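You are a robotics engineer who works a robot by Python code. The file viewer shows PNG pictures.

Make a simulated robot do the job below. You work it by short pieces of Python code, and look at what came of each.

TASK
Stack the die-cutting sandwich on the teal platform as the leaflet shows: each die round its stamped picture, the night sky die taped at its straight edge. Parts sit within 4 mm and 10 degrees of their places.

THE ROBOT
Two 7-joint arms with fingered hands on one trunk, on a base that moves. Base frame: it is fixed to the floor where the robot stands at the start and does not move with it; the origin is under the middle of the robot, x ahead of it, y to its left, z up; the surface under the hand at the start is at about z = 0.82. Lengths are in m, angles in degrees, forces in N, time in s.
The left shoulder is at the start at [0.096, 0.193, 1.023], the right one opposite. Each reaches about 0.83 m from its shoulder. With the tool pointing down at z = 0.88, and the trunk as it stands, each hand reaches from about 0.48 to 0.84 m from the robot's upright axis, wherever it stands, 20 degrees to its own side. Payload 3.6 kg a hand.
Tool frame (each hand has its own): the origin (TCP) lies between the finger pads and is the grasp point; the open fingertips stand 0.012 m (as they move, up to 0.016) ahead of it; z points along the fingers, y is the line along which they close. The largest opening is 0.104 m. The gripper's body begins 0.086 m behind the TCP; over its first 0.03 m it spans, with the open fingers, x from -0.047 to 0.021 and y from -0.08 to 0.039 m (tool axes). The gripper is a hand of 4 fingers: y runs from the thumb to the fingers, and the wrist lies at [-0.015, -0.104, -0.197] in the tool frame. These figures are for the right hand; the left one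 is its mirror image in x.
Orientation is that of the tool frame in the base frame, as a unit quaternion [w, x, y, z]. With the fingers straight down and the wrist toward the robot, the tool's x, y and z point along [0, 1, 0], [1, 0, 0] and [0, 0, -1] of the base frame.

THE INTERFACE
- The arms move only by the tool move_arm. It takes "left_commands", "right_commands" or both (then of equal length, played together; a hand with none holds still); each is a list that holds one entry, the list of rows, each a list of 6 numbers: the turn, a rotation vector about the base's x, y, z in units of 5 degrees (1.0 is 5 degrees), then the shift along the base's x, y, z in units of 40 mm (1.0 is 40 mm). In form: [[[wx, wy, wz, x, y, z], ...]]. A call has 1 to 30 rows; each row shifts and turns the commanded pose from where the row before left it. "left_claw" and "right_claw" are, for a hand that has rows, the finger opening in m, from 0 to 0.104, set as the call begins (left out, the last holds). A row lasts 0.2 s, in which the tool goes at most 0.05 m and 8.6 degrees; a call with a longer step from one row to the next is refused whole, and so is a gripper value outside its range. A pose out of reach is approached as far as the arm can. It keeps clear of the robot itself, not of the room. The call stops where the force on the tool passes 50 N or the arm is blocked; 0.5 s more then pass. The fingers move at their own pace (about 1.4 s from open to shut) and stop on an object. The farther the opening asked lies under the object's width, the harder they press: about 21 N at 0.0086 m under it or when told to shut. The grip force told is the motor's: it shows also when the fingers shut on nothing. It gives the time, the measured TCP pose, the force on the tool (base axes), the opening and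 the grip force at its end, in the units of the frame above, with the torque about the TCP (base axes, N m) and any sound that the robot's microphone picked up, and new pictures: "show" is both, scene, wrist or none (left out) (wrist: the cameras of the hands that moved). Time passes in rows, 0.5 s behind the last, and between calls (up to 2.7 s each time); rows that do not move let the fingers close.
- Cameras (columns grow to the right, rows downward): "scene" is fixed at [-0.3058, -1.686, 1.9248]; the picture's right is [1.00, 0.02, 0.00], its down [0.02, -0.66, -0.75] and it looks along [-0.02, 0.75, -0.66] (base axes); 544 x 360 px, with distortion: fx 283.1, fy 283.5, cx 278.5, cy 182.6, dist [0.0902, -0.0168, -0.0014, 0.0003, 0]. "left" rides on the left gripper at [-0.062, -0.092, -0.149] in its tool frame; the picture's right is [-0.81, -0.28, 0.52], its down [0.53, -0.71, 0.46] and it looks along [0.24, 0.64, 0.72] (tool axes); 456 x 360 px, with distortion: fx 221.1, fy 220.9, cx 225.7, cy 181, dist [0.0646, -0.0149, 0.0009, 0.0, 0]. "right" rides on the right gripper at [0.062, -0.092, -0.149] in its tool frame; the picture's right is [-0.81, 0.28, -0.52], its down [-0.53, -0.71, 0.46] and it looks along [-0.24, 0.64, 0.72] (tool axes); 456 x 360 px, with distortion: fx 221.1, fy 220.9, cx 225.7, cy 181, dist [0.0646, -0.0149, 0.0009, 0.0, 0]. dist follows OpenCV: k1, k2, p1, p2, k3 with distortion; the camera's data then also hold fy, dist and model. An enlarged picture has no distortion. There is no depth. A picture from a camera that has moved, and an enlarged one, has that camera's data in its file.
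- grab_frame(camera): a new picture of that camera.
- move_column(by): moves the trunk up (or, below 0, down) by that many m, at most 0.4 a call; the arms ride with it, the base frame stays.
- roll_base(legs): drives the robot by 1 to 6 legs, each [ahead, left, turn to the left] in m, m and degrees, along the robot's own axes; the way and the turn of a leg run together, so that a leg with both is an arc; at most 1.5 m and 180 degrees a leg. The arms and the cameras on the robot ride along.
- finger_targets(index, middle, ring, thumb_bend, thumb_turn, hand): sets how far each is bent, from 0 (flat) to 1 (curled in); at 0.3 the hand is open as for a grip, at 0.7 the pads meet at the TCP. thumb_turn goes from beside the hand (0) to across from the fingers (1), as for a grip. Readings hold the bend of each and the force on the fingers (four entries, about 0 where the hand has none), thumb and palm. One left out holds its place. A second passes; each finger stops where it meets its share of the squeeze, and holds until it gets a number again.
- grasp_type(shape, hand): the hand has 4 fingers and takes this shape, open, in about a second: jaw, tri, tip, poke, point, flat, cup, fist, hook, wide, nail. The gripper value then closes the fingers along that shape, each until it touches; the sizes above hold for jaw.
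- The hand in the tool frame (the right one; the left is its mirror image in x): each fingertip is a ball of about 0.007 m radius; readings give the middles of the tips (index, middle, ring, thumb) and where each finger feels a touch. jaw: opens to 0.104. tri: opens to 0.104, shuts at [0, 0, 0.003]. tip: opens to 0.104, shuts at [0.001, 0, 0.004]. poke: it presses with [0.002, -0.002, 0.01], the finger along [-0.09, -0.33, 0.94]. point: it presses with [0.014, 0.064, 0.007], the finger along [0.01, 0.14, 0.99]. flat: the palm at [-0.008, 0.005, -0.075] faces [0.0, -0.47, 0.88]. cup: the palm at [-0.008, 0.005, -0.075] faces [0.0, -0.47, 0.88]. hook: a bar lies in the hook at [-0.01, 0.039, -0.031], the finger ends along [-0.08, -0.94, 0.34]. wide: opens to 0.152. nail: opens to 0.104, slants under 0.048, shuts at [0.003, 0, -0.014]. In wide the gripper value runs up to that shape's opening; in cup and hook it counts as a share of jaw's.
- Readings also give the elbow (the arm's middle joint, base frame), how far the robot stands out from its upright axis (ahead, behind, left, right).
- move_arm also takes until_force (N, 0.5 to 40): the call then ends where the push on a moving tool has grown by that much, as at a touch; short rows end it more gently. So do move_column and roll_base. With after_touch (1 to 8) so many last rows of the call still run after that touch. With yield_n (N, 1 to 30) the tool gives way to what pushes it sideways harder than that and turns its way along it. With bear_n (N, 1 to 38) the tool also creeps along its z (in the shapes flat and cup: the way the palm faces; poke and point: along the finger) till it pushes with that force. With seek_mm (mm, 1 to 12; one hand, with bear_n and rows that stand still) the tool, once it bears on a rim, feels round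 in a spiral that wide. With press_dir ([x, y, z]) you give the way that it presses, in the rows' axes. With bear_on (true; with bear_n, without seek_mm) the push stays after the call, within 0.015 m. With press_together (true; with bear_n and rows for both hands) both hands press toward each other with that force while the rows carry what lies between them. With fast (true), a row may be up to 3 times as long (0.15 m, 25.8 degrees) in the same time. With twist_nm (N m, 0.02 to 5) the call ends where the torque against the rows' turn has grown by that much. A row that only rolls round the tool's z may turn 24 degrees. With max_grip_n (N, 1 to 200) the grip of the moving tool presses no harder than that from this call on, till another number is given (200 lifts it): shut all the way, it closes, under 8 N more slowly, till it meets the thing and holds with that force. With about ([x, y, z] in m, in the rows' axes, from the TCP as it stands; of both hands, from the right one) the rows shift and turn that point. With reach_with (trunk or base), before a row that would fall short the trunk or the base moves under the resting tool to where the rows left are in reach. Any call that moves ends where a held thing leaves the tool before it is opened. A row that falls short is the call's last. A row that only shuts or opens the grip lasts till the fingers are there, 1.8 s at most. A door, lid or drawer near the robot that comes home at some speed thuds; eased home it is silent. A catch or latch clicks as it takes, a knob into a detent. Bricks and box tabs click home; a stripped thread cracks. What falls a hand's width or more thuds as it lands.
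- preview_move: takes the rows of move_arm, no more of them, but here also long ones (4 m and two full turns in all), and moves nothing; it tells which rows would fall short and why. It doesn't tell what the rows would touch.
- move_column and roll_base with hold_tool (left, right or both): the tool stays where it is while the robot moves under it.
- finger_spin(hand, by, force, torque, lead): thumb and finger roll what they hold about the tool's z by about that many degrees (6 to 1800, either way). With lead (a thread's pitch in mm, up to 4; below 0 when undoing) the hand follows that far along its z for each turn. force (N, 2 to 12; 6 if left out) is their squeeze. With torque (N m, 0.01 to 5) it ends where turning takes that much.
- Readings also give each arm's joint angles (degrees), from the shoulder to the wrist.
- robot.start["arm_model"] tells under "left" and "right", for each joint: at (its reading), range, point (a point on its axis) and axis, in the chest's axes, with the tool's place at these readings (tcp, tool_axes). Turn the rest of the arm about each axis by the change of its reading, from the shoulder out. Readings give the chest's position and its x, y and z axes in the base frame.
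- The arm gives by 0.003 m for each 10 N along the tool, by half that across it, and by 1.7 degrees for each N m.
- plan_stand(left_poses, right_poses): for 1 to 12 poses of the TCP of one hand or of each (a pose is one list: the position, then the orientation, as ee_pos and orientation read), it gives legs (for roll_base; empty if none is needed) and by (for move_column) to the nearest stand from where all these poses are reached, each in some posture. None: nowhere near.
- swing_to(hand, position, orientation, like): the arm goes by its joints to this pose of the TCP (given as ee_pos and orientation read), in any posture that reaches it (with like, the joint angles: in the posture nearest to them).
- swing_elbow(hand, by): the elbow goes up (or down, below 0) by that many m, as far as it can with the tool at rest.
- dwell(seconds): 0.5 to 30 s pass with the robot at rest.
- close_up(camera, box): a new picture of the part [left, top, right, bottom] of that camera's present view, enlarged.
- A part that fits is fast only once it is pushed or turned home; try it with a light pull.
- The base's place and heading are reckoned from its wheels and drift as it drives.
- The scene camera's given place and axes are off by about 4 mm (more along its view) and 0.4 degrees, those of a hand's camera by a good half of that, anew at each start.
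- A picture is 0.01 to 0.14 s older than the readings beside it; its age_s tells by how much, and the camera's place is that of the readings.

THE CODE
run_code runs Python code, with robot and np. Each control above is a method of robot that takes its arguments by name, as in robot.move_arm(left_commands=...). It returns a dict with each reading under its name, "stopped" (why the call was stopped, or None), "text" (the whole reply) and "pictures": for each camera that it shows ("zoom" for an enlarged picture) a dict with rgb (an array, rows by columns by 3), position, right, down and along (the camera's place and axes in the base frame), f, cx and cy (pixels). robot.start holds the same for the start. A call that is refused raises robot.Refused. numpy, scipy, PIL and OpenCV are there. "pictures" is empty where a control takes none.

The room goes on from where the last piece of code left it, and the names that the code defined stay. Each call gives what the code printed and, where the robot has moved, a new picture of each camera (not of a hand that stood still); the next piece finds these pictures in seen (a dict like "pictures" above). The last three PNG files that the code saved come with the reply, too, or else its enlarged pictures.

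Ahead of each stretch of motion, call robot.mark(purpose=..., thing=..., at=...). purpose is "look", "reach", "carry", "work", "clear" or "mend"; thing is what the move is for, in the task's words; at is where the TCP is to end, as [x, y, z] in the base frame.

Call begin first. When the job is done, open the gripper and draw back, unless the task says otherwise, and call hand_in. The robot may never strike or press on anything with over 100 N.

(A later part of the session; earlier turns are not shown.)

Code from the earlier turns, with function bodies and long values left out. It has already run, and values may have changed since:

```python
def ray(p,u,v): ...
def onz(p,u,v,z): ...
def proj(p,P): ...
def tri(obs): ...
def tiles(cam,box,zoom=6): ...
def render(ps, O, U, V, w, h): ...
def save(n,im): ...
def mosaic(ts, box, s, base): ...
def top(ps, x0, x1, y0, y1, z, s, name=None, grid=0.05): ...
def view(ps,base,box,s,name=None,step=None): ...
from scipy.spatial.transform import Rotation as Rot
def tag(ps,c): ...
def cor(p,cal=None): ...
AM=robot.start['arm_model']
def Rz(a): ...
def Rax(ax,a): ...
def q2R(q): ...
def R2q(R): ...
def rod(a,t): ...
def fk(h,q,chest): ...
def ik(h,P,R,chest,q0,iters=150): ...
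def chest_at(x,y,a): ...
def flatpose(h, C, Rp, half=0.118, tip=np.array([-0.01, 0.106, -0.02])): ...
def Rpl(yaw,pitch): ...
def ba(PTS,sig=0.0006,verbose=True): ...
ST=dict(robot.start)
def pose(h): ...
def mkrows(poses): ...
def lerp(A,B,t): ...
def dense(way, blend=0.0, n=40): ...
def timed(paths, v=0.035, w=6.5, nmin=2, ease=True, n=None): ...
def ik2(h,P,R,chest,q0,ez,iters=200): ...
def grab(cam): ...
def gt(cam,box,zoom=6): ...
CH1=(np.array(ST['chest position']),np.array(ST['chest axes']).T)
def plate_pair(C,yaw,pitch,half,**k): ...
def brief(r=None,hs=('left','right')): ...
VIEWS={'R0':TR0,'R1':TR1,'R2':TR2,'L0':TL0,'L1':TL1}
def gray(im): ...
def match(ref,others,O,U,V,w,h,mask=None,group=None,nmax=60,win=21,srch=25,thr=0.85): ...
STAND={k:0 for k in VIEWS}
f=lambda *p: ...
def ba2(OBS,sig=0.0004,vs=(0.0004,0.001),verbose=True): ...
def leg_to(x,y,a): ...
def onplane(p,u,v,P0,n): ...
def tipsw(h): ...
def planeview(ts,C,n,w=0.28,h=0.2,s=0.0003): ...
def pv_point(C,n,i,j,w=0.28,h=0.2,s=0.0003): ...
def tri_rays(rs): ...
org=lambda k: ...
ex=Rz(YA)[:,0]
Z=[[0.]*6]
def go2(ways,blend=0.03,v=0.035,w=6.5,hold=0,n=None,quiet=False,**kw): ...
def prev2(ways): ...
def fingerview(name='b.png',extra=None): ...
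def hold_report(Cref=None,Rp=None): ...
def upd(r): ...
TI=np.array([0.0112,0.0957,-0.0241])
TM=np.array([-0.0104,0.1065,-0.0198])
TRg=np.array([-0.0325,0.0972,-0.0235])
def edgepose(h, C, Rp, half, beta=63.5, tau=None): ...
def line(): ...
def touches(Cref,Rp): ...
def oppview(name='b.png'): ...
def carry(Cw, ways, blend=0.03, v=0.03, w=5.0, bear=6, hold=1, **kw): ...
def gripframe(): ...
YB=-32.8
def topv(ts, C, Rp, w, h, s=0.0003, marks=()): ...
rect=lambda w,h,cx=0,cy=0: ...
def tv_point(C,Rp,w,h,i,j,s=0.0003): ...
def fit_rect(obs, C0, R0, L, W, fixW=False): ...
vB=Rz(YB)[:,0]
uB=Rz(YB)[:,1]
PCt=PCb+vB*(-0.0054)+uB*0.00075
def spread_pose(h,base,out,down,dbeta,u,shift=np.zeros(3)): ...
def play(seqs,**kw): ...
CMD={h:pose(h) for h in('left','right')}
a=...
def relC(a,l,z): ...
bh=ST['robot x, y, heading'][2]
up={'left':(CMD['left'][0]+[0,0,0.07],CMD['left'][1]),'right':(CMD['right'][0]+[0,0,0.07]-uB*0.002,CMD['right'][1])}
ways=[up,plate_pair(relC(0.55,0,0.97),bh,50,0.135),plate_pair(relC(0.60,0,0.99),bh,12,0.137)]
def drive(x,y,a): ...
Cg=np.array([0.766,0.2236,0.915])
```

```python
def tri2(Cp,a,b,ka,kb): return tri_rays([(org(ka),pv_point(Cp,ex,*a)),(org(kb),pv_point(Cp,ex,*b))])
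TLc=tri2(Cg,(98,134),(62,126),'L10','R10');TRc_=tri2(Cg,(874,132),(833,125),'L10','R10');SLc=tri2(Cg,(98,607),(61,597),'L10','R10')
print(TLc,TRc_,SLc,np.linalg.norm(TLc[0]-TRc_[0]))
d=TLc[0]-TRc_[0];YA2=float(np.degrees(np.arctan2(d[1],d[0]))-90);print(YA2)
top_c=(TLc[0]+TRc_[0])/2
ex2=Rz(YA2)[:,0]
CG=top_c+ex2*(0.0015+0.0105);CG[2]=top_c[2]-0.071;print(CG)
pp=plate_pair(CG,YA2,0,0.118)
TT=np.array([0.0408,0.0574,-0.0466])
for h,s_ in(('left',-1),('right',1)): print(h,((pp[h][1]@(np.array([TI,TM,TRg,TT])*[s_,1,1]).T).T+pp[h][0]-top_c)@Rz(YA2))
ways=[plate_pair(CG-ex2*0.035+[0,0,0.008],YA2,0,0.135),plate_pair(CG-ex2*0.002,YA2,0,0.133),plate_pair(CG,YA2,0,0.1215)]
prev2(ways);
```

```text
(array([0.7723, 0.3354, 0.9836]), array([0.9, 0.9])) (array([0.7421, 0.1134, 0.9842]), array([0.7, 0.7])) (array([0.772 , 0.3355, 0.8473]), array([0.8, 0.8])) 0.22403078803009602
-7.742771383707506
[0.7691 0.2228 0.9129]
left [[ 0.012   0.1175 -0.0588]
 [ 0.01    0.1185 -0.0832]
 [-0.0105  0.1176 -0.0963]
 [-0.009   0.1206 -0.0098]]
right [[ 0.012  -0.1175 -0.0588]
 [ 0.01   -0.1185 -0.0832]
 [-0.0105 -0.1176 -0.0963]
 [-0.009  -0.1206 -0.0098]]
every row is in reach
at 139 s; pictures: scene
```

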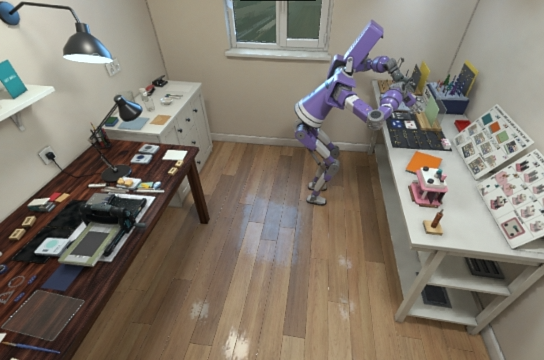

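```python
robot.mark(purpose='reach',thing='green plate',at=ways[-1]['left'][0].tolist())
r=go2(ways,blend=0.012,v=0.025)
touches(top_c,Rz(YA2))
r=upd(robot.move_arm(left_commands=[Z*7],right_commands=[Z*7],bear_n=6,press_together=True,about=(CG-pose('right')[0]).tolist()));line();touches(top_c,Rz(YA2))
oppview()
```

```text
left rows 9 err mm [ 0.5 -1.2  1.1] deg [0.34 0.17 0.07]
right rows 9 err mm [-0.   0.9  0.8] deg [ 0.22  0.2  -0.22]
left tips [[14.0, 120.5, -57.1], [9.5, 120.6, -82.3], [-11.4, 120.5, -94.8]] touch []
right tips [[11.9, -121.5, -58.2], [9.0, -121.5, -82.8], [-10.9, -120.8, -96.3]] touch []
143.0 | l y278.7 F[2.7, 4.3, 1.0] i(-11.8,97.0,-26.1) 1.6N m(10.0,107.7,-20.9) 2.7N r0.0 | r y184.5 F[-1.2, -4.9, 0.4] i(12.1,96.7,-25.1) 2.3N m(-11.7,107.3,-21.0) 2.7N r0.1 
left tips [[13.2, 114.7, -57.1], [11.2, 115.0, -81.8], [-11.2, 112.6, -94.7]] touch [[3.9, 113.1, -51.4], [3.2, 112.3, -77.8], None, None]
right tips [[12.8, -114.9, -57.5], [9.2, -116.1, -83.6], [-10.4, -114.0, -95.9]] touch [[4.1, -112.4, -52.8], [5.3, -112.4, -80.6], None, None]
at 143 s; pictures: scene, right, left, b.png
```

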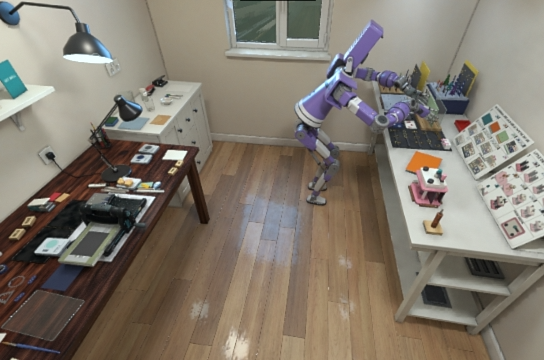

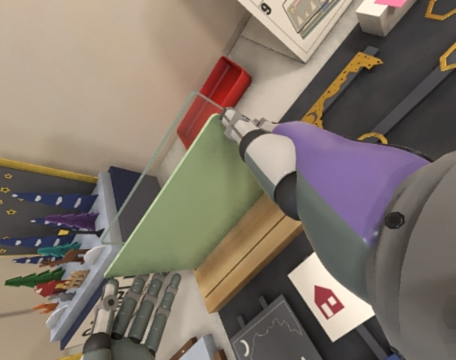

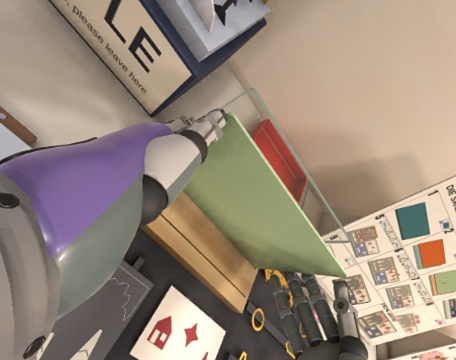

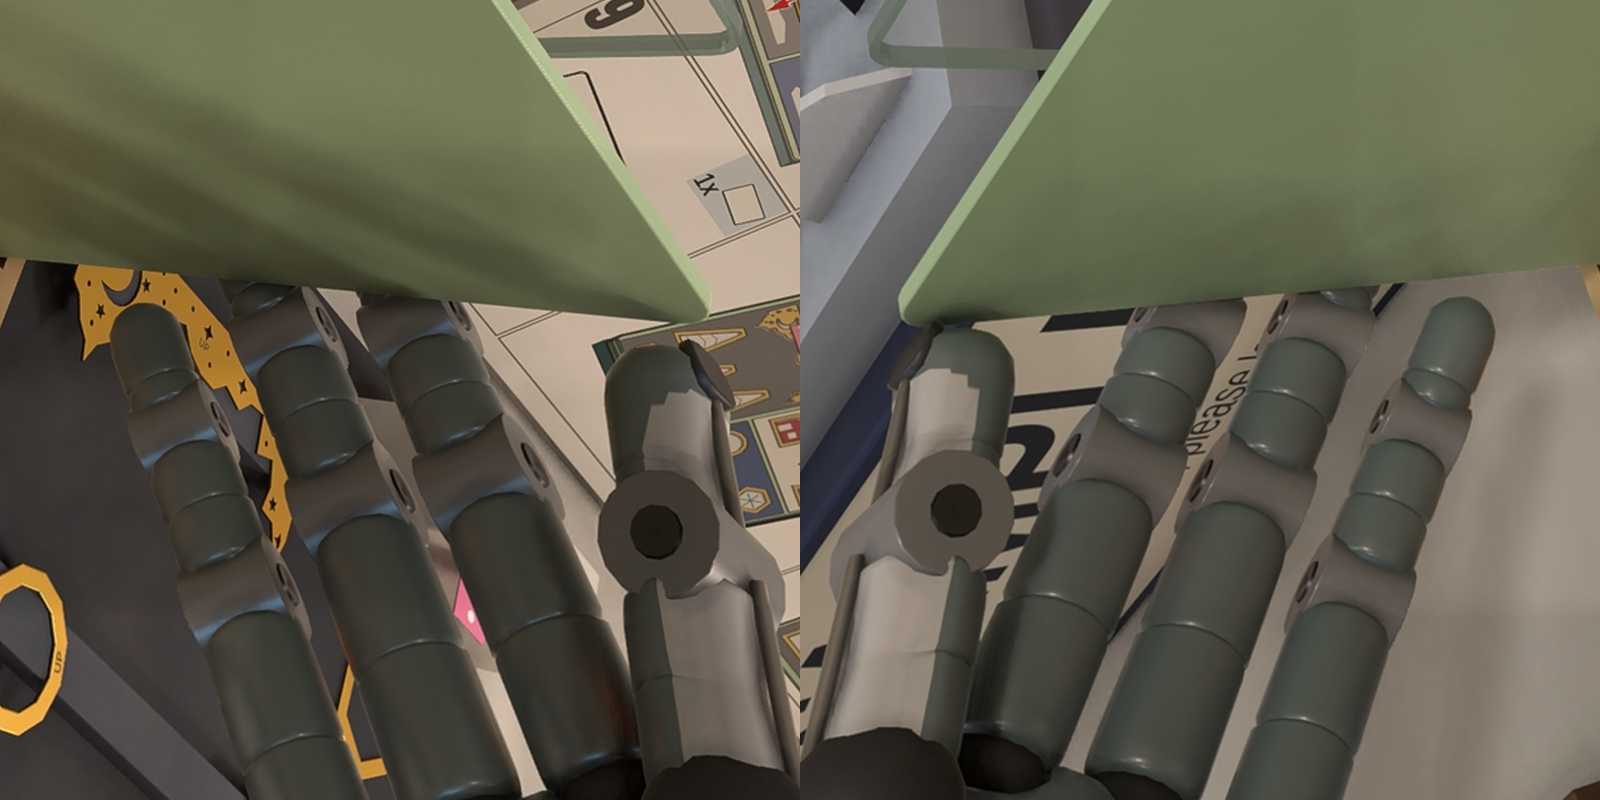

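```python
CMD={h:pose(h) for h in('left','right')}
G=gripframe();Cend=relC(0.51,0,0.895);print(G[0],Cend)
ways=[(G[0]+[0,0,0.04],G[1]),(G[0]-ex2*0.065+[0,0,0.048],Rpl(YA2,12)),((G[0]+Cend)/2-ex2*0.02+[0,0,0.035],Rpl(YA2,48)),(Cend,Rpl(YA2,85))]
r=prev2([{h:edgepose(h,c,R,G[2]) for h in CMD} for c,R in ways]);assert 'every row' in r['text']
robot.mark(purpose='carry',thing='green plate',at=plate_pair(Cend,YA2,85,G[2])['left'][0].tolist())
r=carry(G[:2],ways,blend=0.012,v=0.022,w=5.0,bear=6.5)
G=gripframe();touches(G[0],G[1]);print(G[0],Rot.from_matrix(G[1]@Rax([0,1,0],-90)).as_euler('ZYX',degrees=True),G[2]);brief()
```

```text
[0.7692 0.2221 0.914 ] [0.5376 0.2314 0.895 ]
every row is in reach
rows 22
147.9 | l y273.7 F[-0.9, 6.2, -0.9] i(-10.7,95.3,-23.9) 1.5N m(10.8,104.8,-18.1) 4.9N r0.0 | r y177.4 F[0.8, -6.5, -1.1] i(12.0,93.8,-23.9) 0.9N m(-9.9,106.8,-20.5) 1.7N r0.4 
left tips [[-0.1, 113.8, 10.8], [-2.5, 113.0, -13.3], [-23.3, 114.2, -26.3]] touch [[-11.9, 112.8, 17.8], [-12.6, 112.4, -8.1], None, [-13.3, 111.5, 63.6]]
right tips [[-1.3, -113.1, 14.9], [-2.2, -116.0, -10.6], [-22.6, -114.7, -24.5]] touch [[-13.5, -114.1, 20.7], [-13.5, -113.8, -6.4], [-16.3, -113.8, -25.2], [-13.8, -112.7, 67.3]]
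[0.5369 0.2309 0.8955] [-7.9332 -5.1269  0.1843] 0.11473506536271638
left pos [0.579, 0.2737, 0.9665] F [-0.9, 6.2, -0.9] open 0.0961 grip 0.1 ff [1.5, 4.9, 0.0, 0.0, 0.8, 0.1] 
   q [110.4, 26.2, -63.6, 64.6, 109.4, -108.3, 141.2] elbow [0.4369, 0.5537, 1.0728]
right pos [0.5679, 0.1774, 0.9672] F [0.8, -6.5, -1.1] open 0.096 grip 0.1 ff [0.9, 1.7, 0.4, 0.0, 3.5, 0.1] 
   q [108.1, 25.2, -58.7, 64.7, 106.2, -110.0, 142.1] elbow [0.3599, -0.0497, 1.0629]
clock 147.9 base [0.032, 0.298, -7.5] chest [0.0943, 0.2907, 1.1273]
at 148 s; pictures: scene, right, left
```

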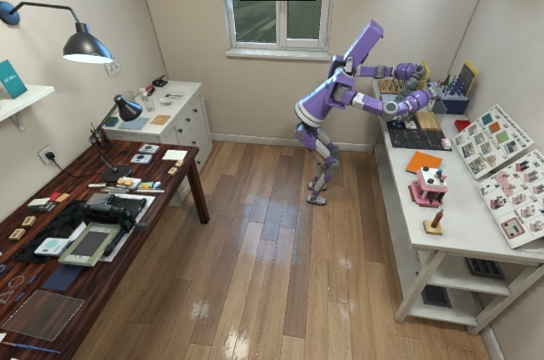

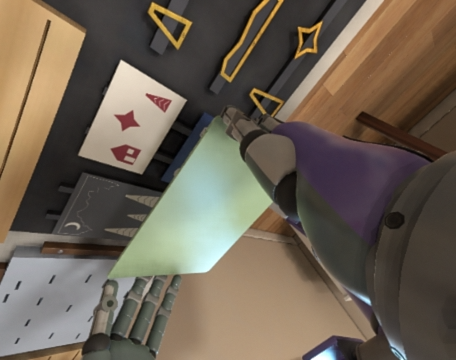

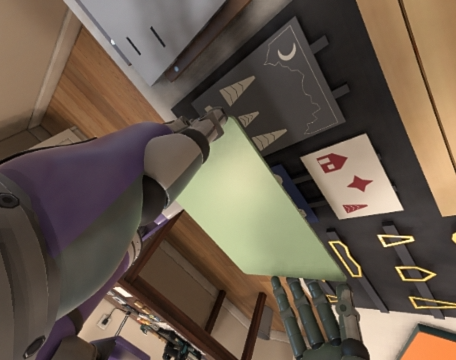

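```python
robot.mark(purpose='carry',thing='green plate',at=[0.63,-0.27,0.965])
r=drive(0.156,-0.019,-32.4);line()
G=gripframe();touches(G[0],G[1]);print(G[0],Rot.from_matrix(G[1]@Rax([0,1,0],-90)).as_euler('ZYX',degrees=True),G[2])
VIEWS['L11']=gt('left',[160,55,420,330],4);VIEWS['R11']=gt('right',[60,40,300,300],4);STAND['L11']=STAND['R11']=4
PCb=PCt+[0,0,0.0015]
a=[topv(VIEWS[k],PCb,Rz(YB),0.27,0.2,marks=[rect(0.225,0.155)]) for k in('L11','R11')]
Rpl_=G[1]@Rax([0,1,0],-1); Cpl=G[0]+G[1]@[-0.0145,0,-0.0054]
Rflat=np.stack([Rpl_[:,2],Rpl_[:,1],-Rpl_[:,0]],1)
b=[topv(VIEWS[k],Cpl,Rflat,0.27,0.2,marks=[rect(0.224,0.153)]) for k in('L11','R11')]
save('a.png',np.vstack([np.hstack(a),np.hstack(b)]));print(Cpl)
```

```text
stopped None [0.1535, -0.0116, -32.6] 161.0
161.0 | l y-263.8 F[3.2, 4.3, -0.2] i(-11.8,96.3,-25.2) 1.5N m(9.7,106.6,-20.3) 3.7N r0.4 | r y-346.4 F[-2.6, -4.2, -0.7] i(12.5,96.6,-24.6) 1.6N m(-10.7,104.1,-19.0) 3.4N r0.6 
left tips [[-0.3, 115.0, 11.7], [-2.4, 115.4, -12.5], [-23.7, 114.0, -27.1]] touch [[-12.8, 113.1, 20.0], [-13.5, 113.8, -7.3], [-16.4, 113.6, -26.6], None]
right tips [[1.8, -114.6, 14.0], [-3.1, -113.1, -10.5], [-21.6, -114.5, -24.7]] touch [[-11.9, -113.2, 22.5], [-12.1, -114.5, -5.5], [-16.3, -113.0, -25.2], None]
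[ 0.583  -0.2851  0.8949] [-32.6078  -5.2236   0.2735] 0.11433866093120978
[ 0.5773 -0.2815  0.9088]
at 161 s; pictures: scene, right, left, a.png
```

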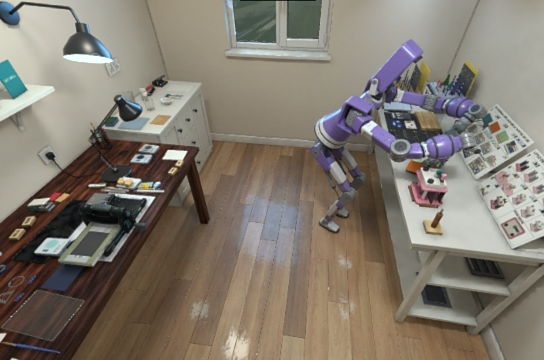

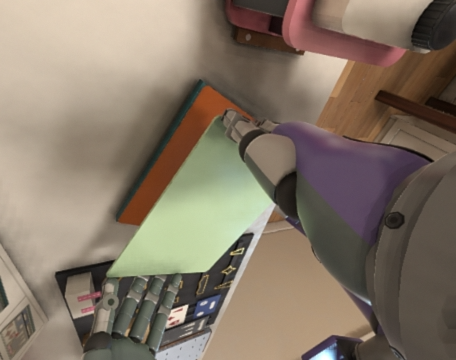

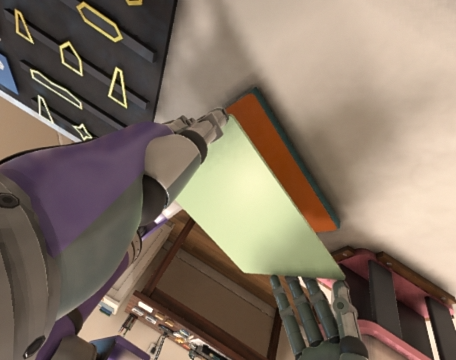

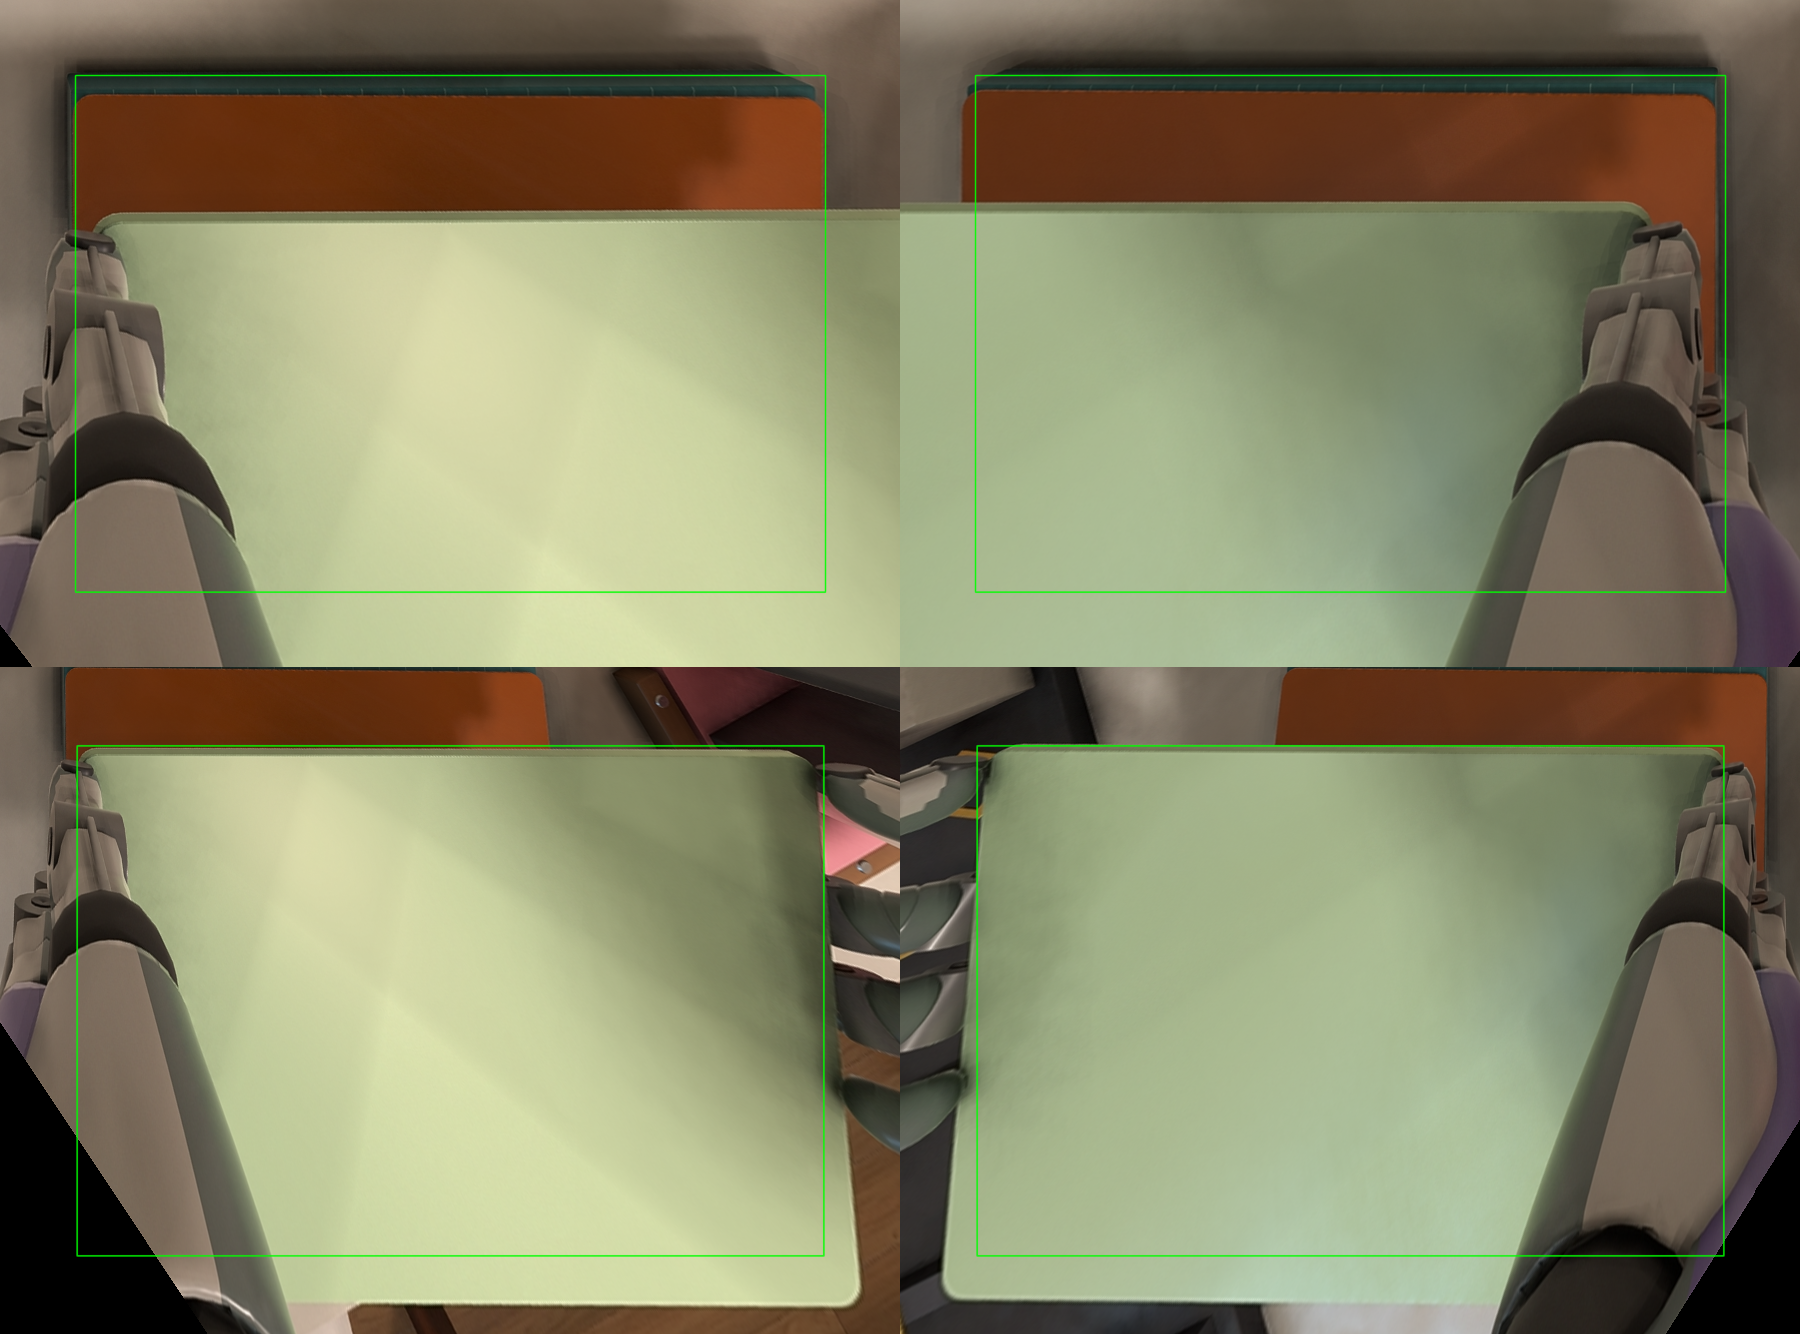

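```python
def fitplate(kl,kr,pl,pr,dj=2):
    ob=[]
    for k,di,d,pp in[(kl,0,-dj,pl),(kr,900,dj,pr)]:
        for e,l in pp.items():
            for i,j in l: ob.append((org(k),tv_point(Cpl,Rflat,0.27,0.2,i-di,j-667+d),e))
    Cf,Rf,Wf,e=fit_rect(ob,Cpl,Rflat,0.224,0.153);print(Cf,Rot.from_matrix(Rf).as_euler('ZYX',degrees=True),Wf,np.round(e,1)); return Cf,Rf
Cf,Rf=fitplate('L11','R11',{'far':[(120,755),(450,756),(790,757)],'right':[(822,830),(860,1280)],'near':[(400,1303),(840,1306)]},{'far':[(1020,751),(1350,752),(1690,754)],'left':[(980,830),(943,1270)],'near':[(970,1300),(1480,1304)]})
PCt=PCt+vB*(-0.002)+uB*0.0021;YB=-33.05;vB=Rz(YB)[:,0];uB=Rz(YB)[:,1];print(PCt)
tgt=PCt.copy();tgt[2]=0.832+0.0015+0.033
robot.mark(purpose='carry',thing='green plate',at=(pose('left')[0]+tgt-Cf).tolist())
r=carry((Cf,Rf),[(tgt+[0,0,0.015],Rz(YB)),(tgt,Rz(YB))],blend=0.01,v=0.01,w=2,bear=6)
touches(PCt,Rz(YB));brief()
VIEWS['L12']=gt('left',[160,55,420,330],4);VIEWS['R12']=gt('right',[60,40,300,300],4);STAND['L12']=STAND['R12']=4
a=[topv(VIEWS[k],PCt+[0,0,0.0015],Rz(YB),0.27,0.2,marks=[rect(0.225,0.155)]) for k in('L12','R12')]
b=[topv(VIEWS[k],tgt,Rz(YB),0.27,0.2,marks=[rect(0.224,0.153)]) for k in('L12','R12')]
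save('a.png',np.vstack([np.hstack(a),np.hstack(b)]))
```

```text
[ 0.5744 -0.2799  0.9108] [-32.7552  -3.3003   0.2705] 0.15178132550392492 [ 0.   0.   0.   0.1 -0.1  0.7  0.4  0.1  0.1 -0.2  0.1 -0.1 -0.3 -0.9 -0. ]
[ 0.5619 -0.2786  0.832 ]
rows 8
163.1 | l y-265.6 F[3.3, 4.6, -1.3] i(-11.2,95.0,-23.9) 1.4N m(10.8,105.5,-18.6) 3.8N r0.7 | r y-343.7 F[-2.0, -4.5, -0.7] i(11.8,96.1,-23.8) 2.3N m(-10.9,106.8,-19.4) 3.3N r1.0 
left tips [[20.1, 112.2, 18.3], [-4.8, 112.3, 19.7], [-18.7, 112.6, 39.6]] touch [[25.8, 112.5, 30.3], [0.6, 112.1, 30.5], [-19.0, 112.4, 33.3], [72.9, 113.6, 32.6]]
right tips [[21.1, -111.0, 18.3], [-4.3, -112.2, 20.1], [-18.2, -110.6, 40.7]] touch [[29.2, -110.8, 31.7], [1.6, -111.4, 31.7], [-17.4, -110.9, 34.9], None]
left pos [0.6284, -0.2656, 0.9187] F [3.3, 4.6, -1.3] open 0.096 grip 0.0 ff [1.4, 3.8, 0.7, 0.0, 0.9, 0.0] 
   q [105.6, 25.1, -64.5, 62.9, 108.3, -106.6, 139.0] elbow [0.623, 0.0431, 1.0485]
right pos [0.578, -0.3437, 0.9204] F [-2.0, -4.5, -0.7] open 0.0961 grip 0.0 ff [2.3, 3.3, 1.0, 0.0, 0.1, 0.0] 
   q [103.1, 25.6, -59.6, 64.1, 105.2, -108.7, 139.7] elbow [0.2915, -0.4649, 1.0391]
clock 163.1 base [0.1535, -0.0116, -32.6] chest [0.2071, -0.046, 1.1276]
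at 163 s; pictures: scene, right, left, a.png
```

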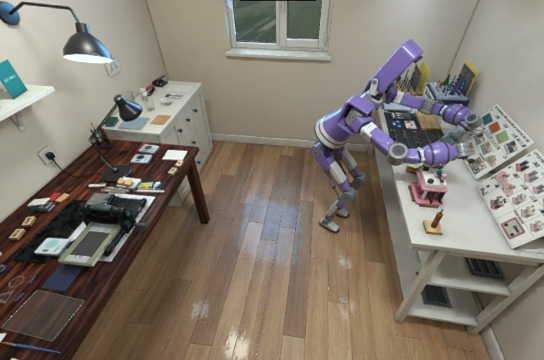

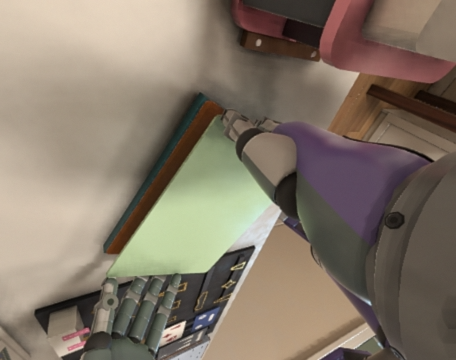

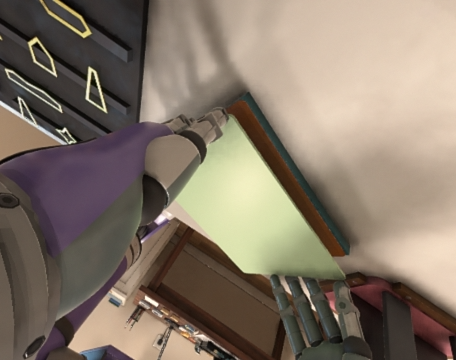

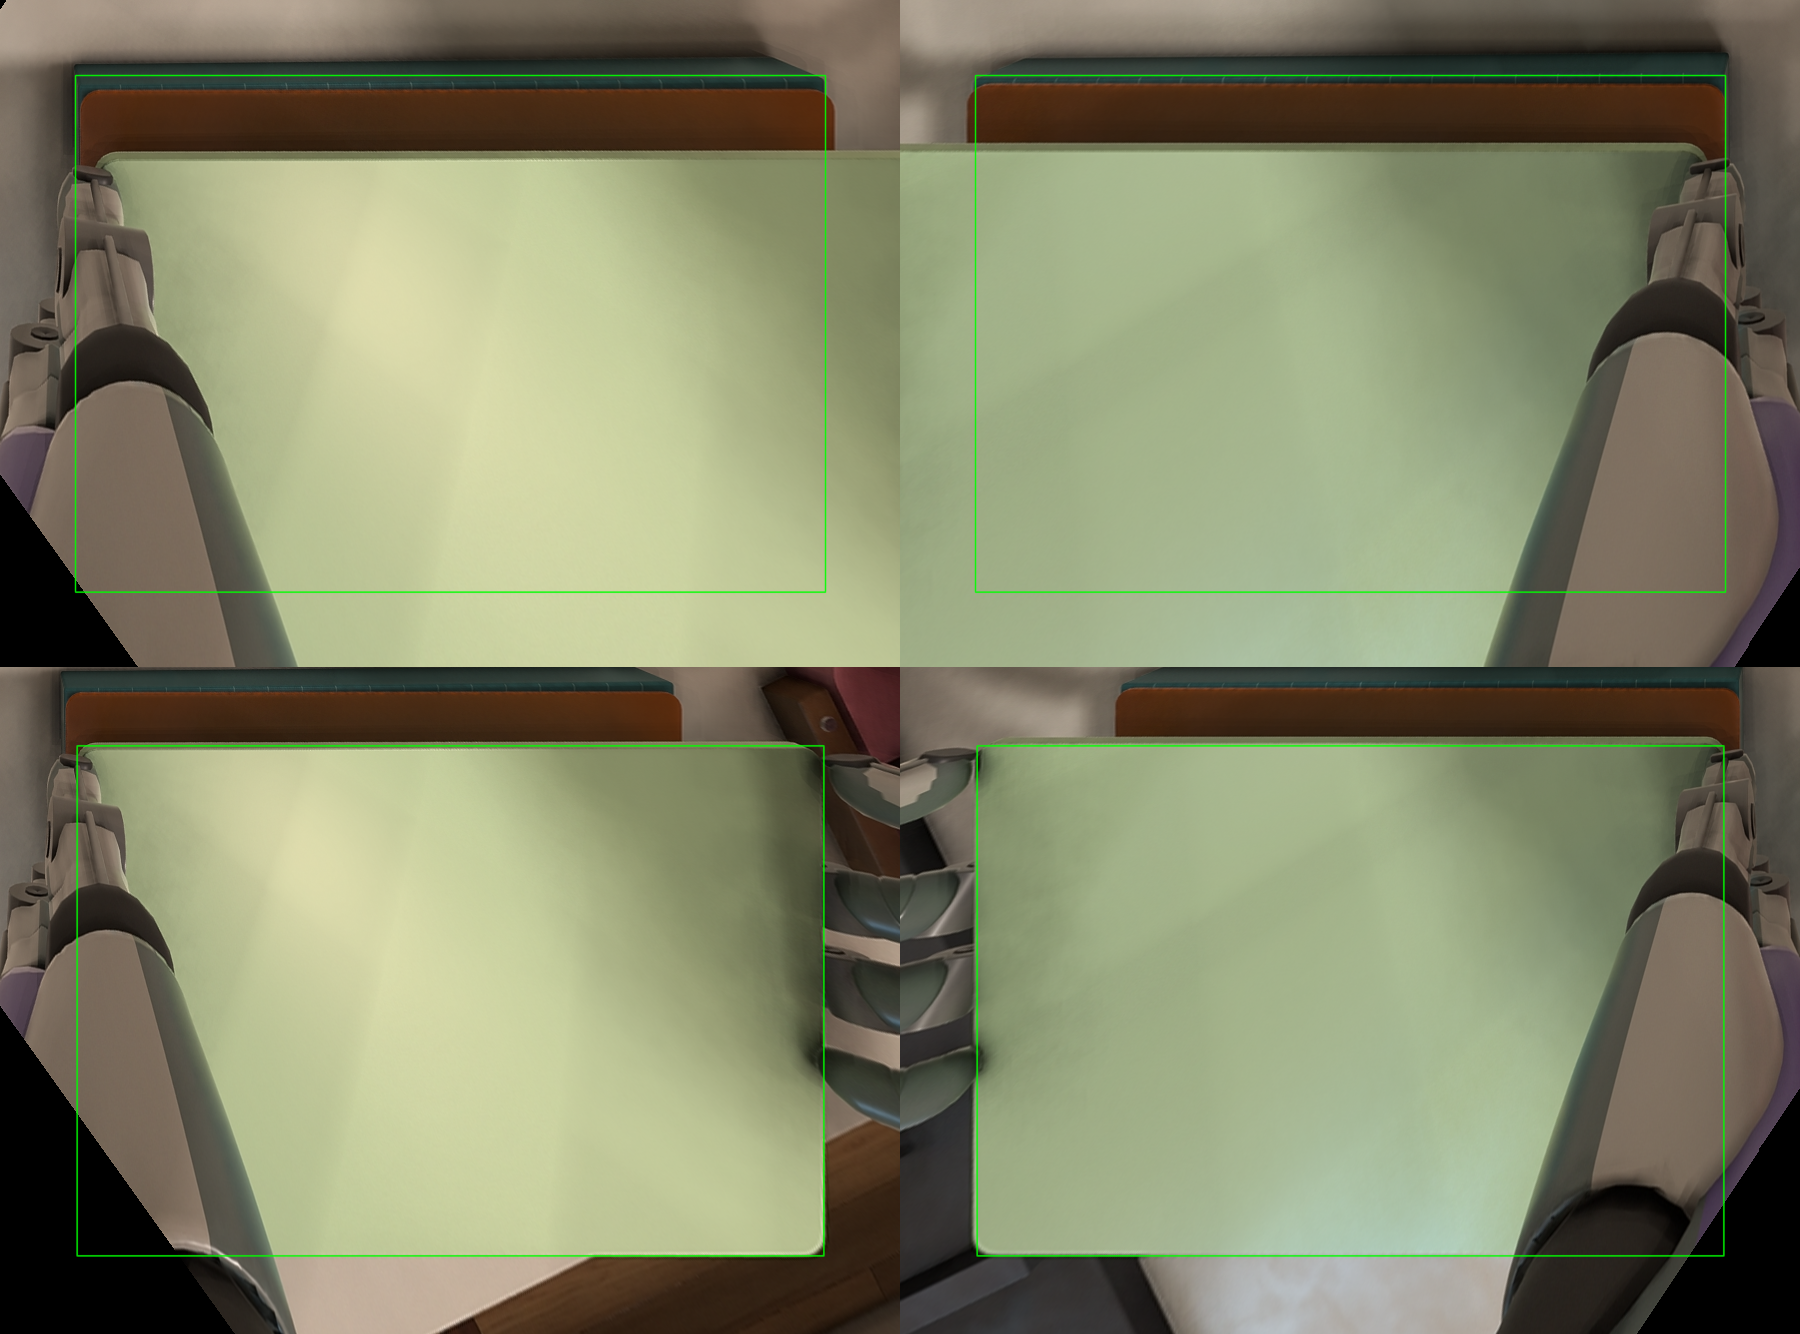

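```python
def release(d0,shift=np.zeros(3),slow=1):
    prof=[(0,0),(0,d0*0.45),(0,d0*0.9),(.002,d0),(.004,d0+.0003),(.006,d0+.0012),(.0075,d0+.0024),(.009,d0+.0042),(.0105,d0+.0052),(.012,d0+.0052),(.014,d0+.0052),(.014,d0+.0052)]
    if slow>1:
        a=np.array(prof);t=np.r_[0,1,2,np.arange(3,11.01,1/slow)];prof=np.c_[np.interp(t,range(12),a[:,0]),np.interp(t,range(12),a[:,1])]
    base={h:pose(h) for h in('left','right')}
    seqs={h:[spread_pose(h,base[h],o,d,o/0.014*4.0,uB,shift*min(1,d/(0.9*d0))) for o,d in prof] for h in base}
    r=play(seqs);line();touches(PCt,Rz(YB))
    for h in CMD: CMD[h]=pose(h)
    return r
robot.mark(purpose='carry',thing='green plate',at=(pose('left')[0]+uB*0.008-[0,0,0.013]).tolist())
r=release(0.0083,-vB*0.0003)
a=[topv(gt('left',[160,55,420,330],4),PCt+[0,0,0.005],Rz(YB),0.27,0.2,marks=[rect(0.225,0.155)]),topv(gt('right',[60,60,300,300],4),PCt+[0,0,0.005],Rz(YB),0.27,0.2,marks=[rect(0.225,0.155)])]
save('a.png',np.hstack(a))
```

```text
165.8 | l y-258.9 F[-0.1, 0.3, -0.8] i(-11.8,96.0,-23.7) 0.1N m(9.7,106.3,-21.3) 0.1N r0.0 | r y-347.6 F[0.9, -0.3, 1.3] i(11.8,96.1,-23.8) 0.0N m(-10.9,106.8,-19.4) 0.1N r0.0 
left tips [[21.4, 124.0, 3.3], [-2.3, 127.0, 5.8], [-18.1, 125.5, 25.4]] touch []
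right tips [[20.9, -121.0, 4.7], [-4.4, -122.7, 6.6], [-18.4, -122.0, 26.1]] touch []
at 166 s; pictures: scene, right, left, a.png
```

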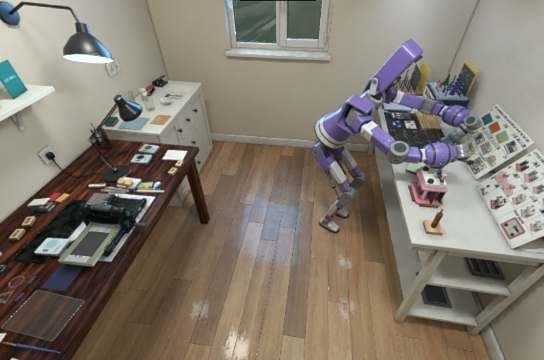

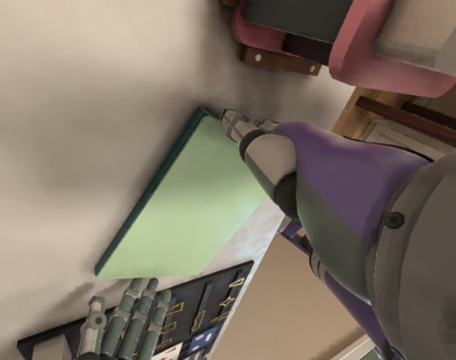

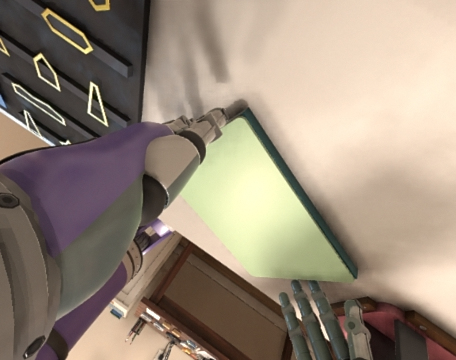

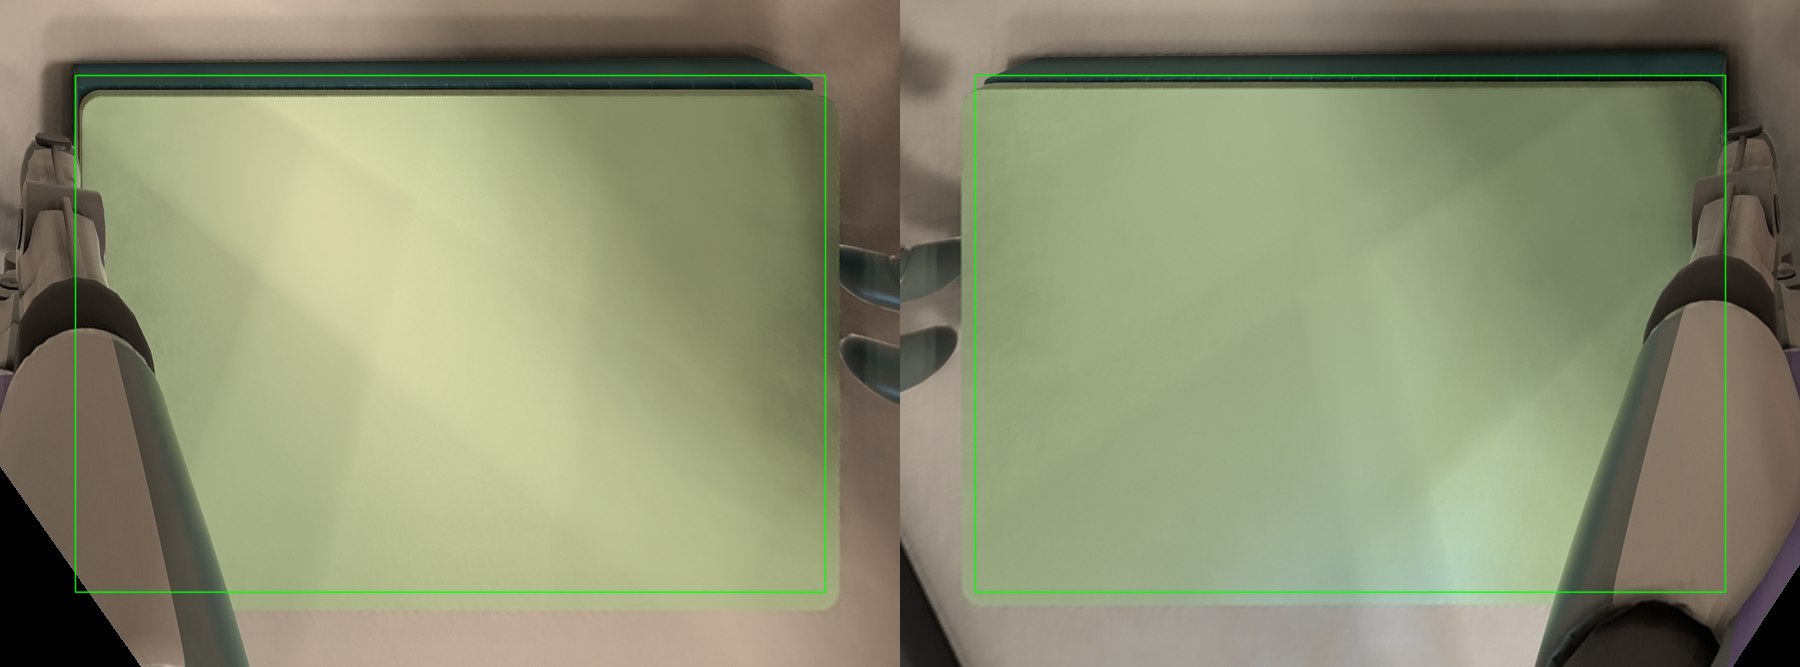

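```python
def Rdown(psi): return Rz(psi)@np.array([[0,1,0],[1,0,0],[0,0,-1.]])
def plat(a,b,z=0.84): return np.array([PCt[0],PCt[1],z])-uB*a/1000+vB*b/1000
JOBS=[((0.603,0.31),-97.8),((0.628,0.178),-97.8),((0.537,0.192),-97.8),((0.487,0.093),-97.8),((0.487,0.017),-52.8),((0.472,-0.055),-97.8),((0.553,0.05),-7.8),((0.607,-0.062),-97.8),((0.678,-0.047),-7.8),((0.72,-0.081),-67.8),((0.768,0.025),-7.8),((0.74,-0.105),-97.8),
 (plat(-55,0)[:2],-123),(plat(90,22)[:2],-123),(plat(85,-24)[:2],-123),(plat(53,-54)[:2],-33),(plat(57,44)[:2],-78),(plat(-55,58)[:2],-33),(plat(-55,-52)[:2],-33),(plat(-88,-10)[:2],-123)]
def chest_at(x,y,a): return (Rz(a)@CH1[0]+[x,y,0],Rz(a)@CH1[1])
rgL=np.array(AM['left']['range'],float)
def ikm(h,P,R,ch,q0):
    rg=np.array(AM[h]['range'],float);mid=rg.mean(1);hf=(rg[:,1]-rg[:,0])/2
    q=np.array(q0,float)
    for it in range(45):
        p,Rc,pts,axs=fk(h,q,ch)
        e=np.r_[P-p,0.2*Rot.from_matrix(R@Rc.T).as_rotvec()]
        J=np.vstack([np.cross(axs,p-pts).T,0.2*axs.T]);Jp=J.T@np.linalg.inv(J@J.T+1e-4*np.eye(6))
        dq=np.degrees(Jp@e+(np.eye(7)-Jp@J)@(-0.2*((q-mid)/hf)**3)*(it<38));dq*=min(1,15/max(1e-9,np.abs(dq).max()))
        q=np.clip(q+dq,rg[:,0],rg[:,1])
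    p,Rc,pts,axs=fk(h,q,ch)
    return q,np.linalg.norm(P-p)+0.2*Rot.from_matrix(R@Rc.T).magnitude(),np.minimum(q-rg[:,0],rg[:,1]-q),pts
import time;t0=time.time()
for base in [(0.10,0.0,-25),(0.08,0.0,-25),(0.08,-0.04,-20),(0.06,-0.04,-20),(0.06,-0.08,-15),(0.08,0.03,-30),(0.1,-0.08,-15)]:
    ch=chest_at(*base);out=[]
    for xy,psi in JOBS:
        q,e,m,pts=ikm('left',np.array([*xy,0.85]),Rdown(psi),ch,[90,35,-50,95,60,-70,90]); out.append('%d:%d'%(m.argmin()+1,m.min()) if e<0.002 else 'X%.0f'%(e*1000))
    print(base,' '.join(out))
print(time.time()-t0)
```

```text
(0.1, 0.0, -25) 5:26 5:38 4:24 4:7 X103 4:6 X46 4:36 6:26 6:51 6:40 6:36 6:36 2:21 2:29 6:19 2:32 6:34 6:23 6:35
(0.08, 0.0, -25) 5:26 5:44 4:29 4:11 X57 4:10 X8 4:41 6:28 6:50 6:41 6:35 6:34 2:19 2:28 6:21 2:31 6:36 6:26 6:33
(0.08, -0.04, -20) 5:31 6:34 5:33 4:15 X34 4:11 4:0 4:43 6:31 6:49 6:43 6:33 6:33 2:20 2:29 6:22 2:32 6:37 4:25 6:32
(0.06, -0.04, -20) 6:24 6:30 5:34 4:19 4:0 4:16 4:4 6:41 6:33 6:48 6:44 6:31 6:32 2:18 2:28 6:24 2:31 6:39 4:29 6:30
(0.06, -0.08, -15) 6:14 6:25 5:38 4:24 4:3 4:17 4:6 6:39 6:35 6:46 6:46 4:29 6:30 2:19 2:28 6:25 2:31 6:40 4:27 6:29
(0.08, 0.03, -30) 5:26 5:35 4:25 4:8 X76 4:9 X20 4:39 6:27 6:51 6:40 6:36 6:35 2:21 2:30 6:21 2:33 6:36 6:25 6:35
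(0.1, -0.08, -15) 6:22 6:30 5:33 4:16 X46 4:9 X12 4:40 4:28 6:48 6:44 6:32 6:34 2:22 2:30 6:20 2:33 6:36 4:20 6:32
7.0019917488098145
at 166 s; pictures: none, as the robot has not moved
```

```python
for base in [(0.03,-0.05,-17),(0.02,-0.07,-15),(0.0,-0.07,-15),(0.03,-0.1,-13),(0.02,-0.03,-20)]:
    ch=chest_at(*base);out=[]
    for xy,psi in JOBS+[((0.487,0.017),-142.8),(plat(57,44)[:2],-168)]:
        q,e,m,pts=ikm('left',np.array([*xy,0.85]),Rdown(psi),ch,[90,35,-50,95,60,-70,90]); out.append('%d:%d/%d'%(m.argmin()+1,m.min(),q[3]) if e<0.002 else 'X%.0f'%(e*1000))
    print(base,' '.join(out))
ps=[[*xy,0.85]+R2q(Rdown(psi)) for xy,psi in [JOBS[i] for i in(0,3,4,5,6,10,11,13,14,15,16,17)]]
r=robot.plan_stand(left_poses=ps);print(r['text'])
```

```text
(0.03, -0.05, -17) 6:15/53 6:24/69 6:38/94 4:28/115 4:8/135 4:24/119 4:12/131 6:38/84 6:36/97 6:46/61 6:47/74 X20 6:28/49 2:8/27 2:23/59 6:28/102 2:26/64 2:36/76 6:33/108 6:27/52 6:22/101 X286
(0.02, -0.07, -15) 6:10/40 6:21/60 6:32/88 4:33/110 4:12/131 4:27/116 4:15/128 6:36/79 6:38/94 6:45/55 6:48/69 X32 6:26/45 2:8/25 2:23/58 6:29/103 2:26/63 2:36/75 6:35/107 6:25/48 6:20/97 X282
(0.0, -0.07, -15) 6:7/21 6:18/51 6:29/83 4:38/105 4:16/127 4:32/111 4:19/124 6:34/72 6:40/88 4:42/44 6:50/61 X53 2:24/30 X13 2:20/50 6:31/99 2:24/56 2:34/69 6:37/103 6:23/34 6:18/91 X302
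(0.03, -0.1, -13) 6:7/30 6:19/58 6:29/86 4:34/109 4:11/132 4:25/118 4:14/129 6:35/81 6:39/97 6:44/59 6:49/71 X26 6:27/53 2:15/43 2:27/66 6:28/108 2:29/71 2:39/81 4:32/111 6:25/55 6:19/98 X243
(0.02, -0.03, -20) 6:17/56 6:26/69 5:43/95 4:28/115 4:9/134 4:25/118 4:13/130 6:38/82 6:36/95 6:46/60 6:47/73 X24 6:28/44 X3 2:22/54 6:28/99 2:26/59 2:37/73 6:34/105 6:27/48 6:23/100 X97
legs: [[-0.075, 0.075, 0.0], [0.0, 0.0, -15.0]]
by: -0.3
at 166 s; pictures: scene
```

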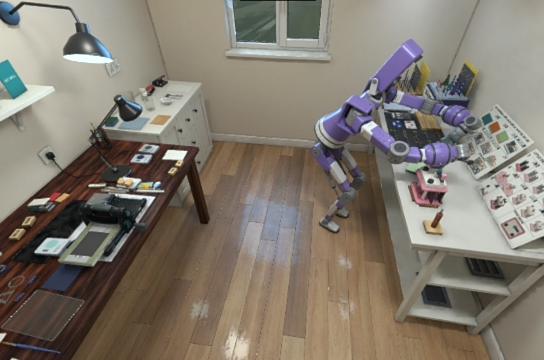

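```python
SB=(0.055,-0.06,-17);chB=chest_at(*SB)
camP=np.array([0.062,-0.092,-0.149]);camR=np.array([[-0.81,0.28,-0.52],[-0.53,-0.71,0.46],[-0.24,0.64,0.72]]).T
u_,s_,vt=np.linalg.svd(camR);camR=u_@vt
best=[]
tgtP=np.array([PCt[0],PCt[1],0.837])
qr=ST['right_joint angles']
for cp in [(0.40,-0.47,1.17),(0.45,-0.50,1.17),(0.36,-0.44,1.17),(0.5,-0.52,1.17)]:
  for px in [(190,270),(130,220),(110,150)]:
    d=np.array([(px[0]-225.7)/221,(px[1]-181)/221,1]);d/=np.linalg.norm(d)
    los=tgtP-cp;los/=np.linalg.norm(los)
    R0=Rot.align_vectors([los],[d])[0].as_matrix()
    for roll in range(0,360,20):
        Rc=Rax(los,roll)@R0;R=Rc@camR.T;P=np.array(cp)-R@camP
        pts=P+np.array([TI,TM,TRg,TT,[0,0,-0.08]])@R.T
        if pts[:,2].min()<1.05: continue
        q,e,m,js=ikm('right',P,R,chB,qr)
        if e>0.002: continue
        dist=min(np.linalg.norm(np.vstack([pts,js[5]])[:,None]-np.array([[0.585,-0.28,1.06],[0.44,-0.235,1.06],[0.42,-0.29,1.02],[0.53,-0.365,0.95]])[None],axis=2).min(),0.25)
        best.append((round(min(m.min(),30)/30+dist/0.2-np.abs(q-qr).max()/200,2),cp,px,roll,round(m.min()),round(dist,3),np.round(q),P,R))
best.sort(key=lambda b:-b[0])
for b in best[:6]: print(b[:8])
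```

```text
(np.float64(1.03), (0.36, -0.44, 1.17), (190, 270), 20, 31, np.float64(0.12), array([ 75.,  71., -27., 113., 107., -51.,  22.]), array([ 0.4838, -0.3876,  1.0419]))
(np.float64(0.98), (0.4, -0.47, 1.17), (130, 220), 40, 42, np.float64(0.135), array([ 94.,  60., -38.,  94., 101., -73.,  -2.]), array([ 0.5156, -0.4434,  1.0271]))
(np.float64(0.95), (0.36, -0.44, 1.17), (130, 220), 20, 36, np.float64(0.123), array([ 92.,  69., -39., 108.,  99., -64.,   3.]), array([ 0.4892, -0.4285,  1.037 ]))
(np.float64(0.91), (0.4, -0.47, 1.17), (110, 150), 40, 35, np.float64(0.135), array([106.,  59., -49.,  93.,  93., -80., -17.]), array([ 0.5178, -0.4784,  1.0266]))
(np.float64(0.85), (0.4, -0.47, 1.17), (190, 270), 20, 43, np.float64(0.102), array([ 82.,  55., -25.,  95., 109., -72.,   4.]), array([ 0.5101, -0.393 ,  1.0417]))
(np.float64(0.85), (0.36, -0.44, 1.17), (110, 150), 0, 37, np.float64(0.119), array([105.,  66., -47., 107.,  90., -74., -13.]), array([ 0.496 , -0.4595,  1.0449]))
at 166 s; pictures: none, as the robot has not moved
```

```python
OBSP=(best[1][7],best[1][8])
def rebase(PR,bfrom,bto):
    Rr=Rz(bto[2]-bfrom[2]); return Rr@(PR[0]-[bfrom[0],bfrom[1],0])+[bto[0],bto[1],0],Rr@PR[1]
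bnow=ST['robot x, y, heading']
ob_now=rebase(OBSP,SB,bnow);print(ob_now[0])
w1={'left':(CMD['left'][0]+[0,0,0.09]+uB*0.003,CMD['left'][1]),'right':(CMD['right'][0]+[0,0,0.09]-uB*0.002,CMD['right'][1])}
Lend=(np.array([0.63,-0.08,0.97]),Rdown(-115))
w2={'left':lerp(w1['left'],Lend,0.4),'right':(lerp(w1['right'],ob_now,0.25)[0]+[0,0,0.035],lerp(w1['right'],ob_now,0.25)[1])}
w3={'left':Lend,'right':ob_now}
ways=[w1,w2,w3]
hp=np.array([TI,TM,TRg,TT,[0,0.02,-0.075],[-0.03,0.02,-0.075],[-0.015,-0.03,-0.16]])
path=dense([CMD['right']]+[w['right'] for w in ways],0.04,8)
for P,R in path[8::3]:
    pts=P+hp@R.T; k=pts[:,1]<-0.44
    print(np.round(pts[:3].mean(0),3),'lowest over cutter',pts[k][:,2].min().round(3) if k.any() else None)
prev2(ways);
```

```text
[ 0.4941 -0.5047  1.0271]
[ 0.495 -0.382  0.895] lowest over cutter 1.053
[ 0.496 -0.39   0.924] lowest over cutter 1.085
[ 0.503 -0.413  0.943] lowest over cutter 1.113
[ 0.507 -0.424  0.948] lowest over cutter 0.978
[ 0.507 -0.424  0.948] lowest over cutter 0.978
[ 0.507 -0.424  0.948] lowest over cutter 0.978
[ 0.519 -0.448  0.956] lowest over cutter 0.949
[ 0.545 -0.485  0.969] lowest over cutter 0.963
[ 0.565 -0.507  0.981] lowest over cutter 0.975
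[ 0.593 -0.525  1.012] lowest over cutter 1.005
[ 0.596 -0.523  1.05 ] lowest over cutter 1.042
left hand would fall short: row 2, 3 (row 2: joint 5, 7 at its end (1 is at the shoulder); short by 0.015 m and 15.0 degrees; another posture of the arm reaches the last pose; with reach_with the robot looks for a place from which the rows are in reach)
at 166 s; pictures: scene
```

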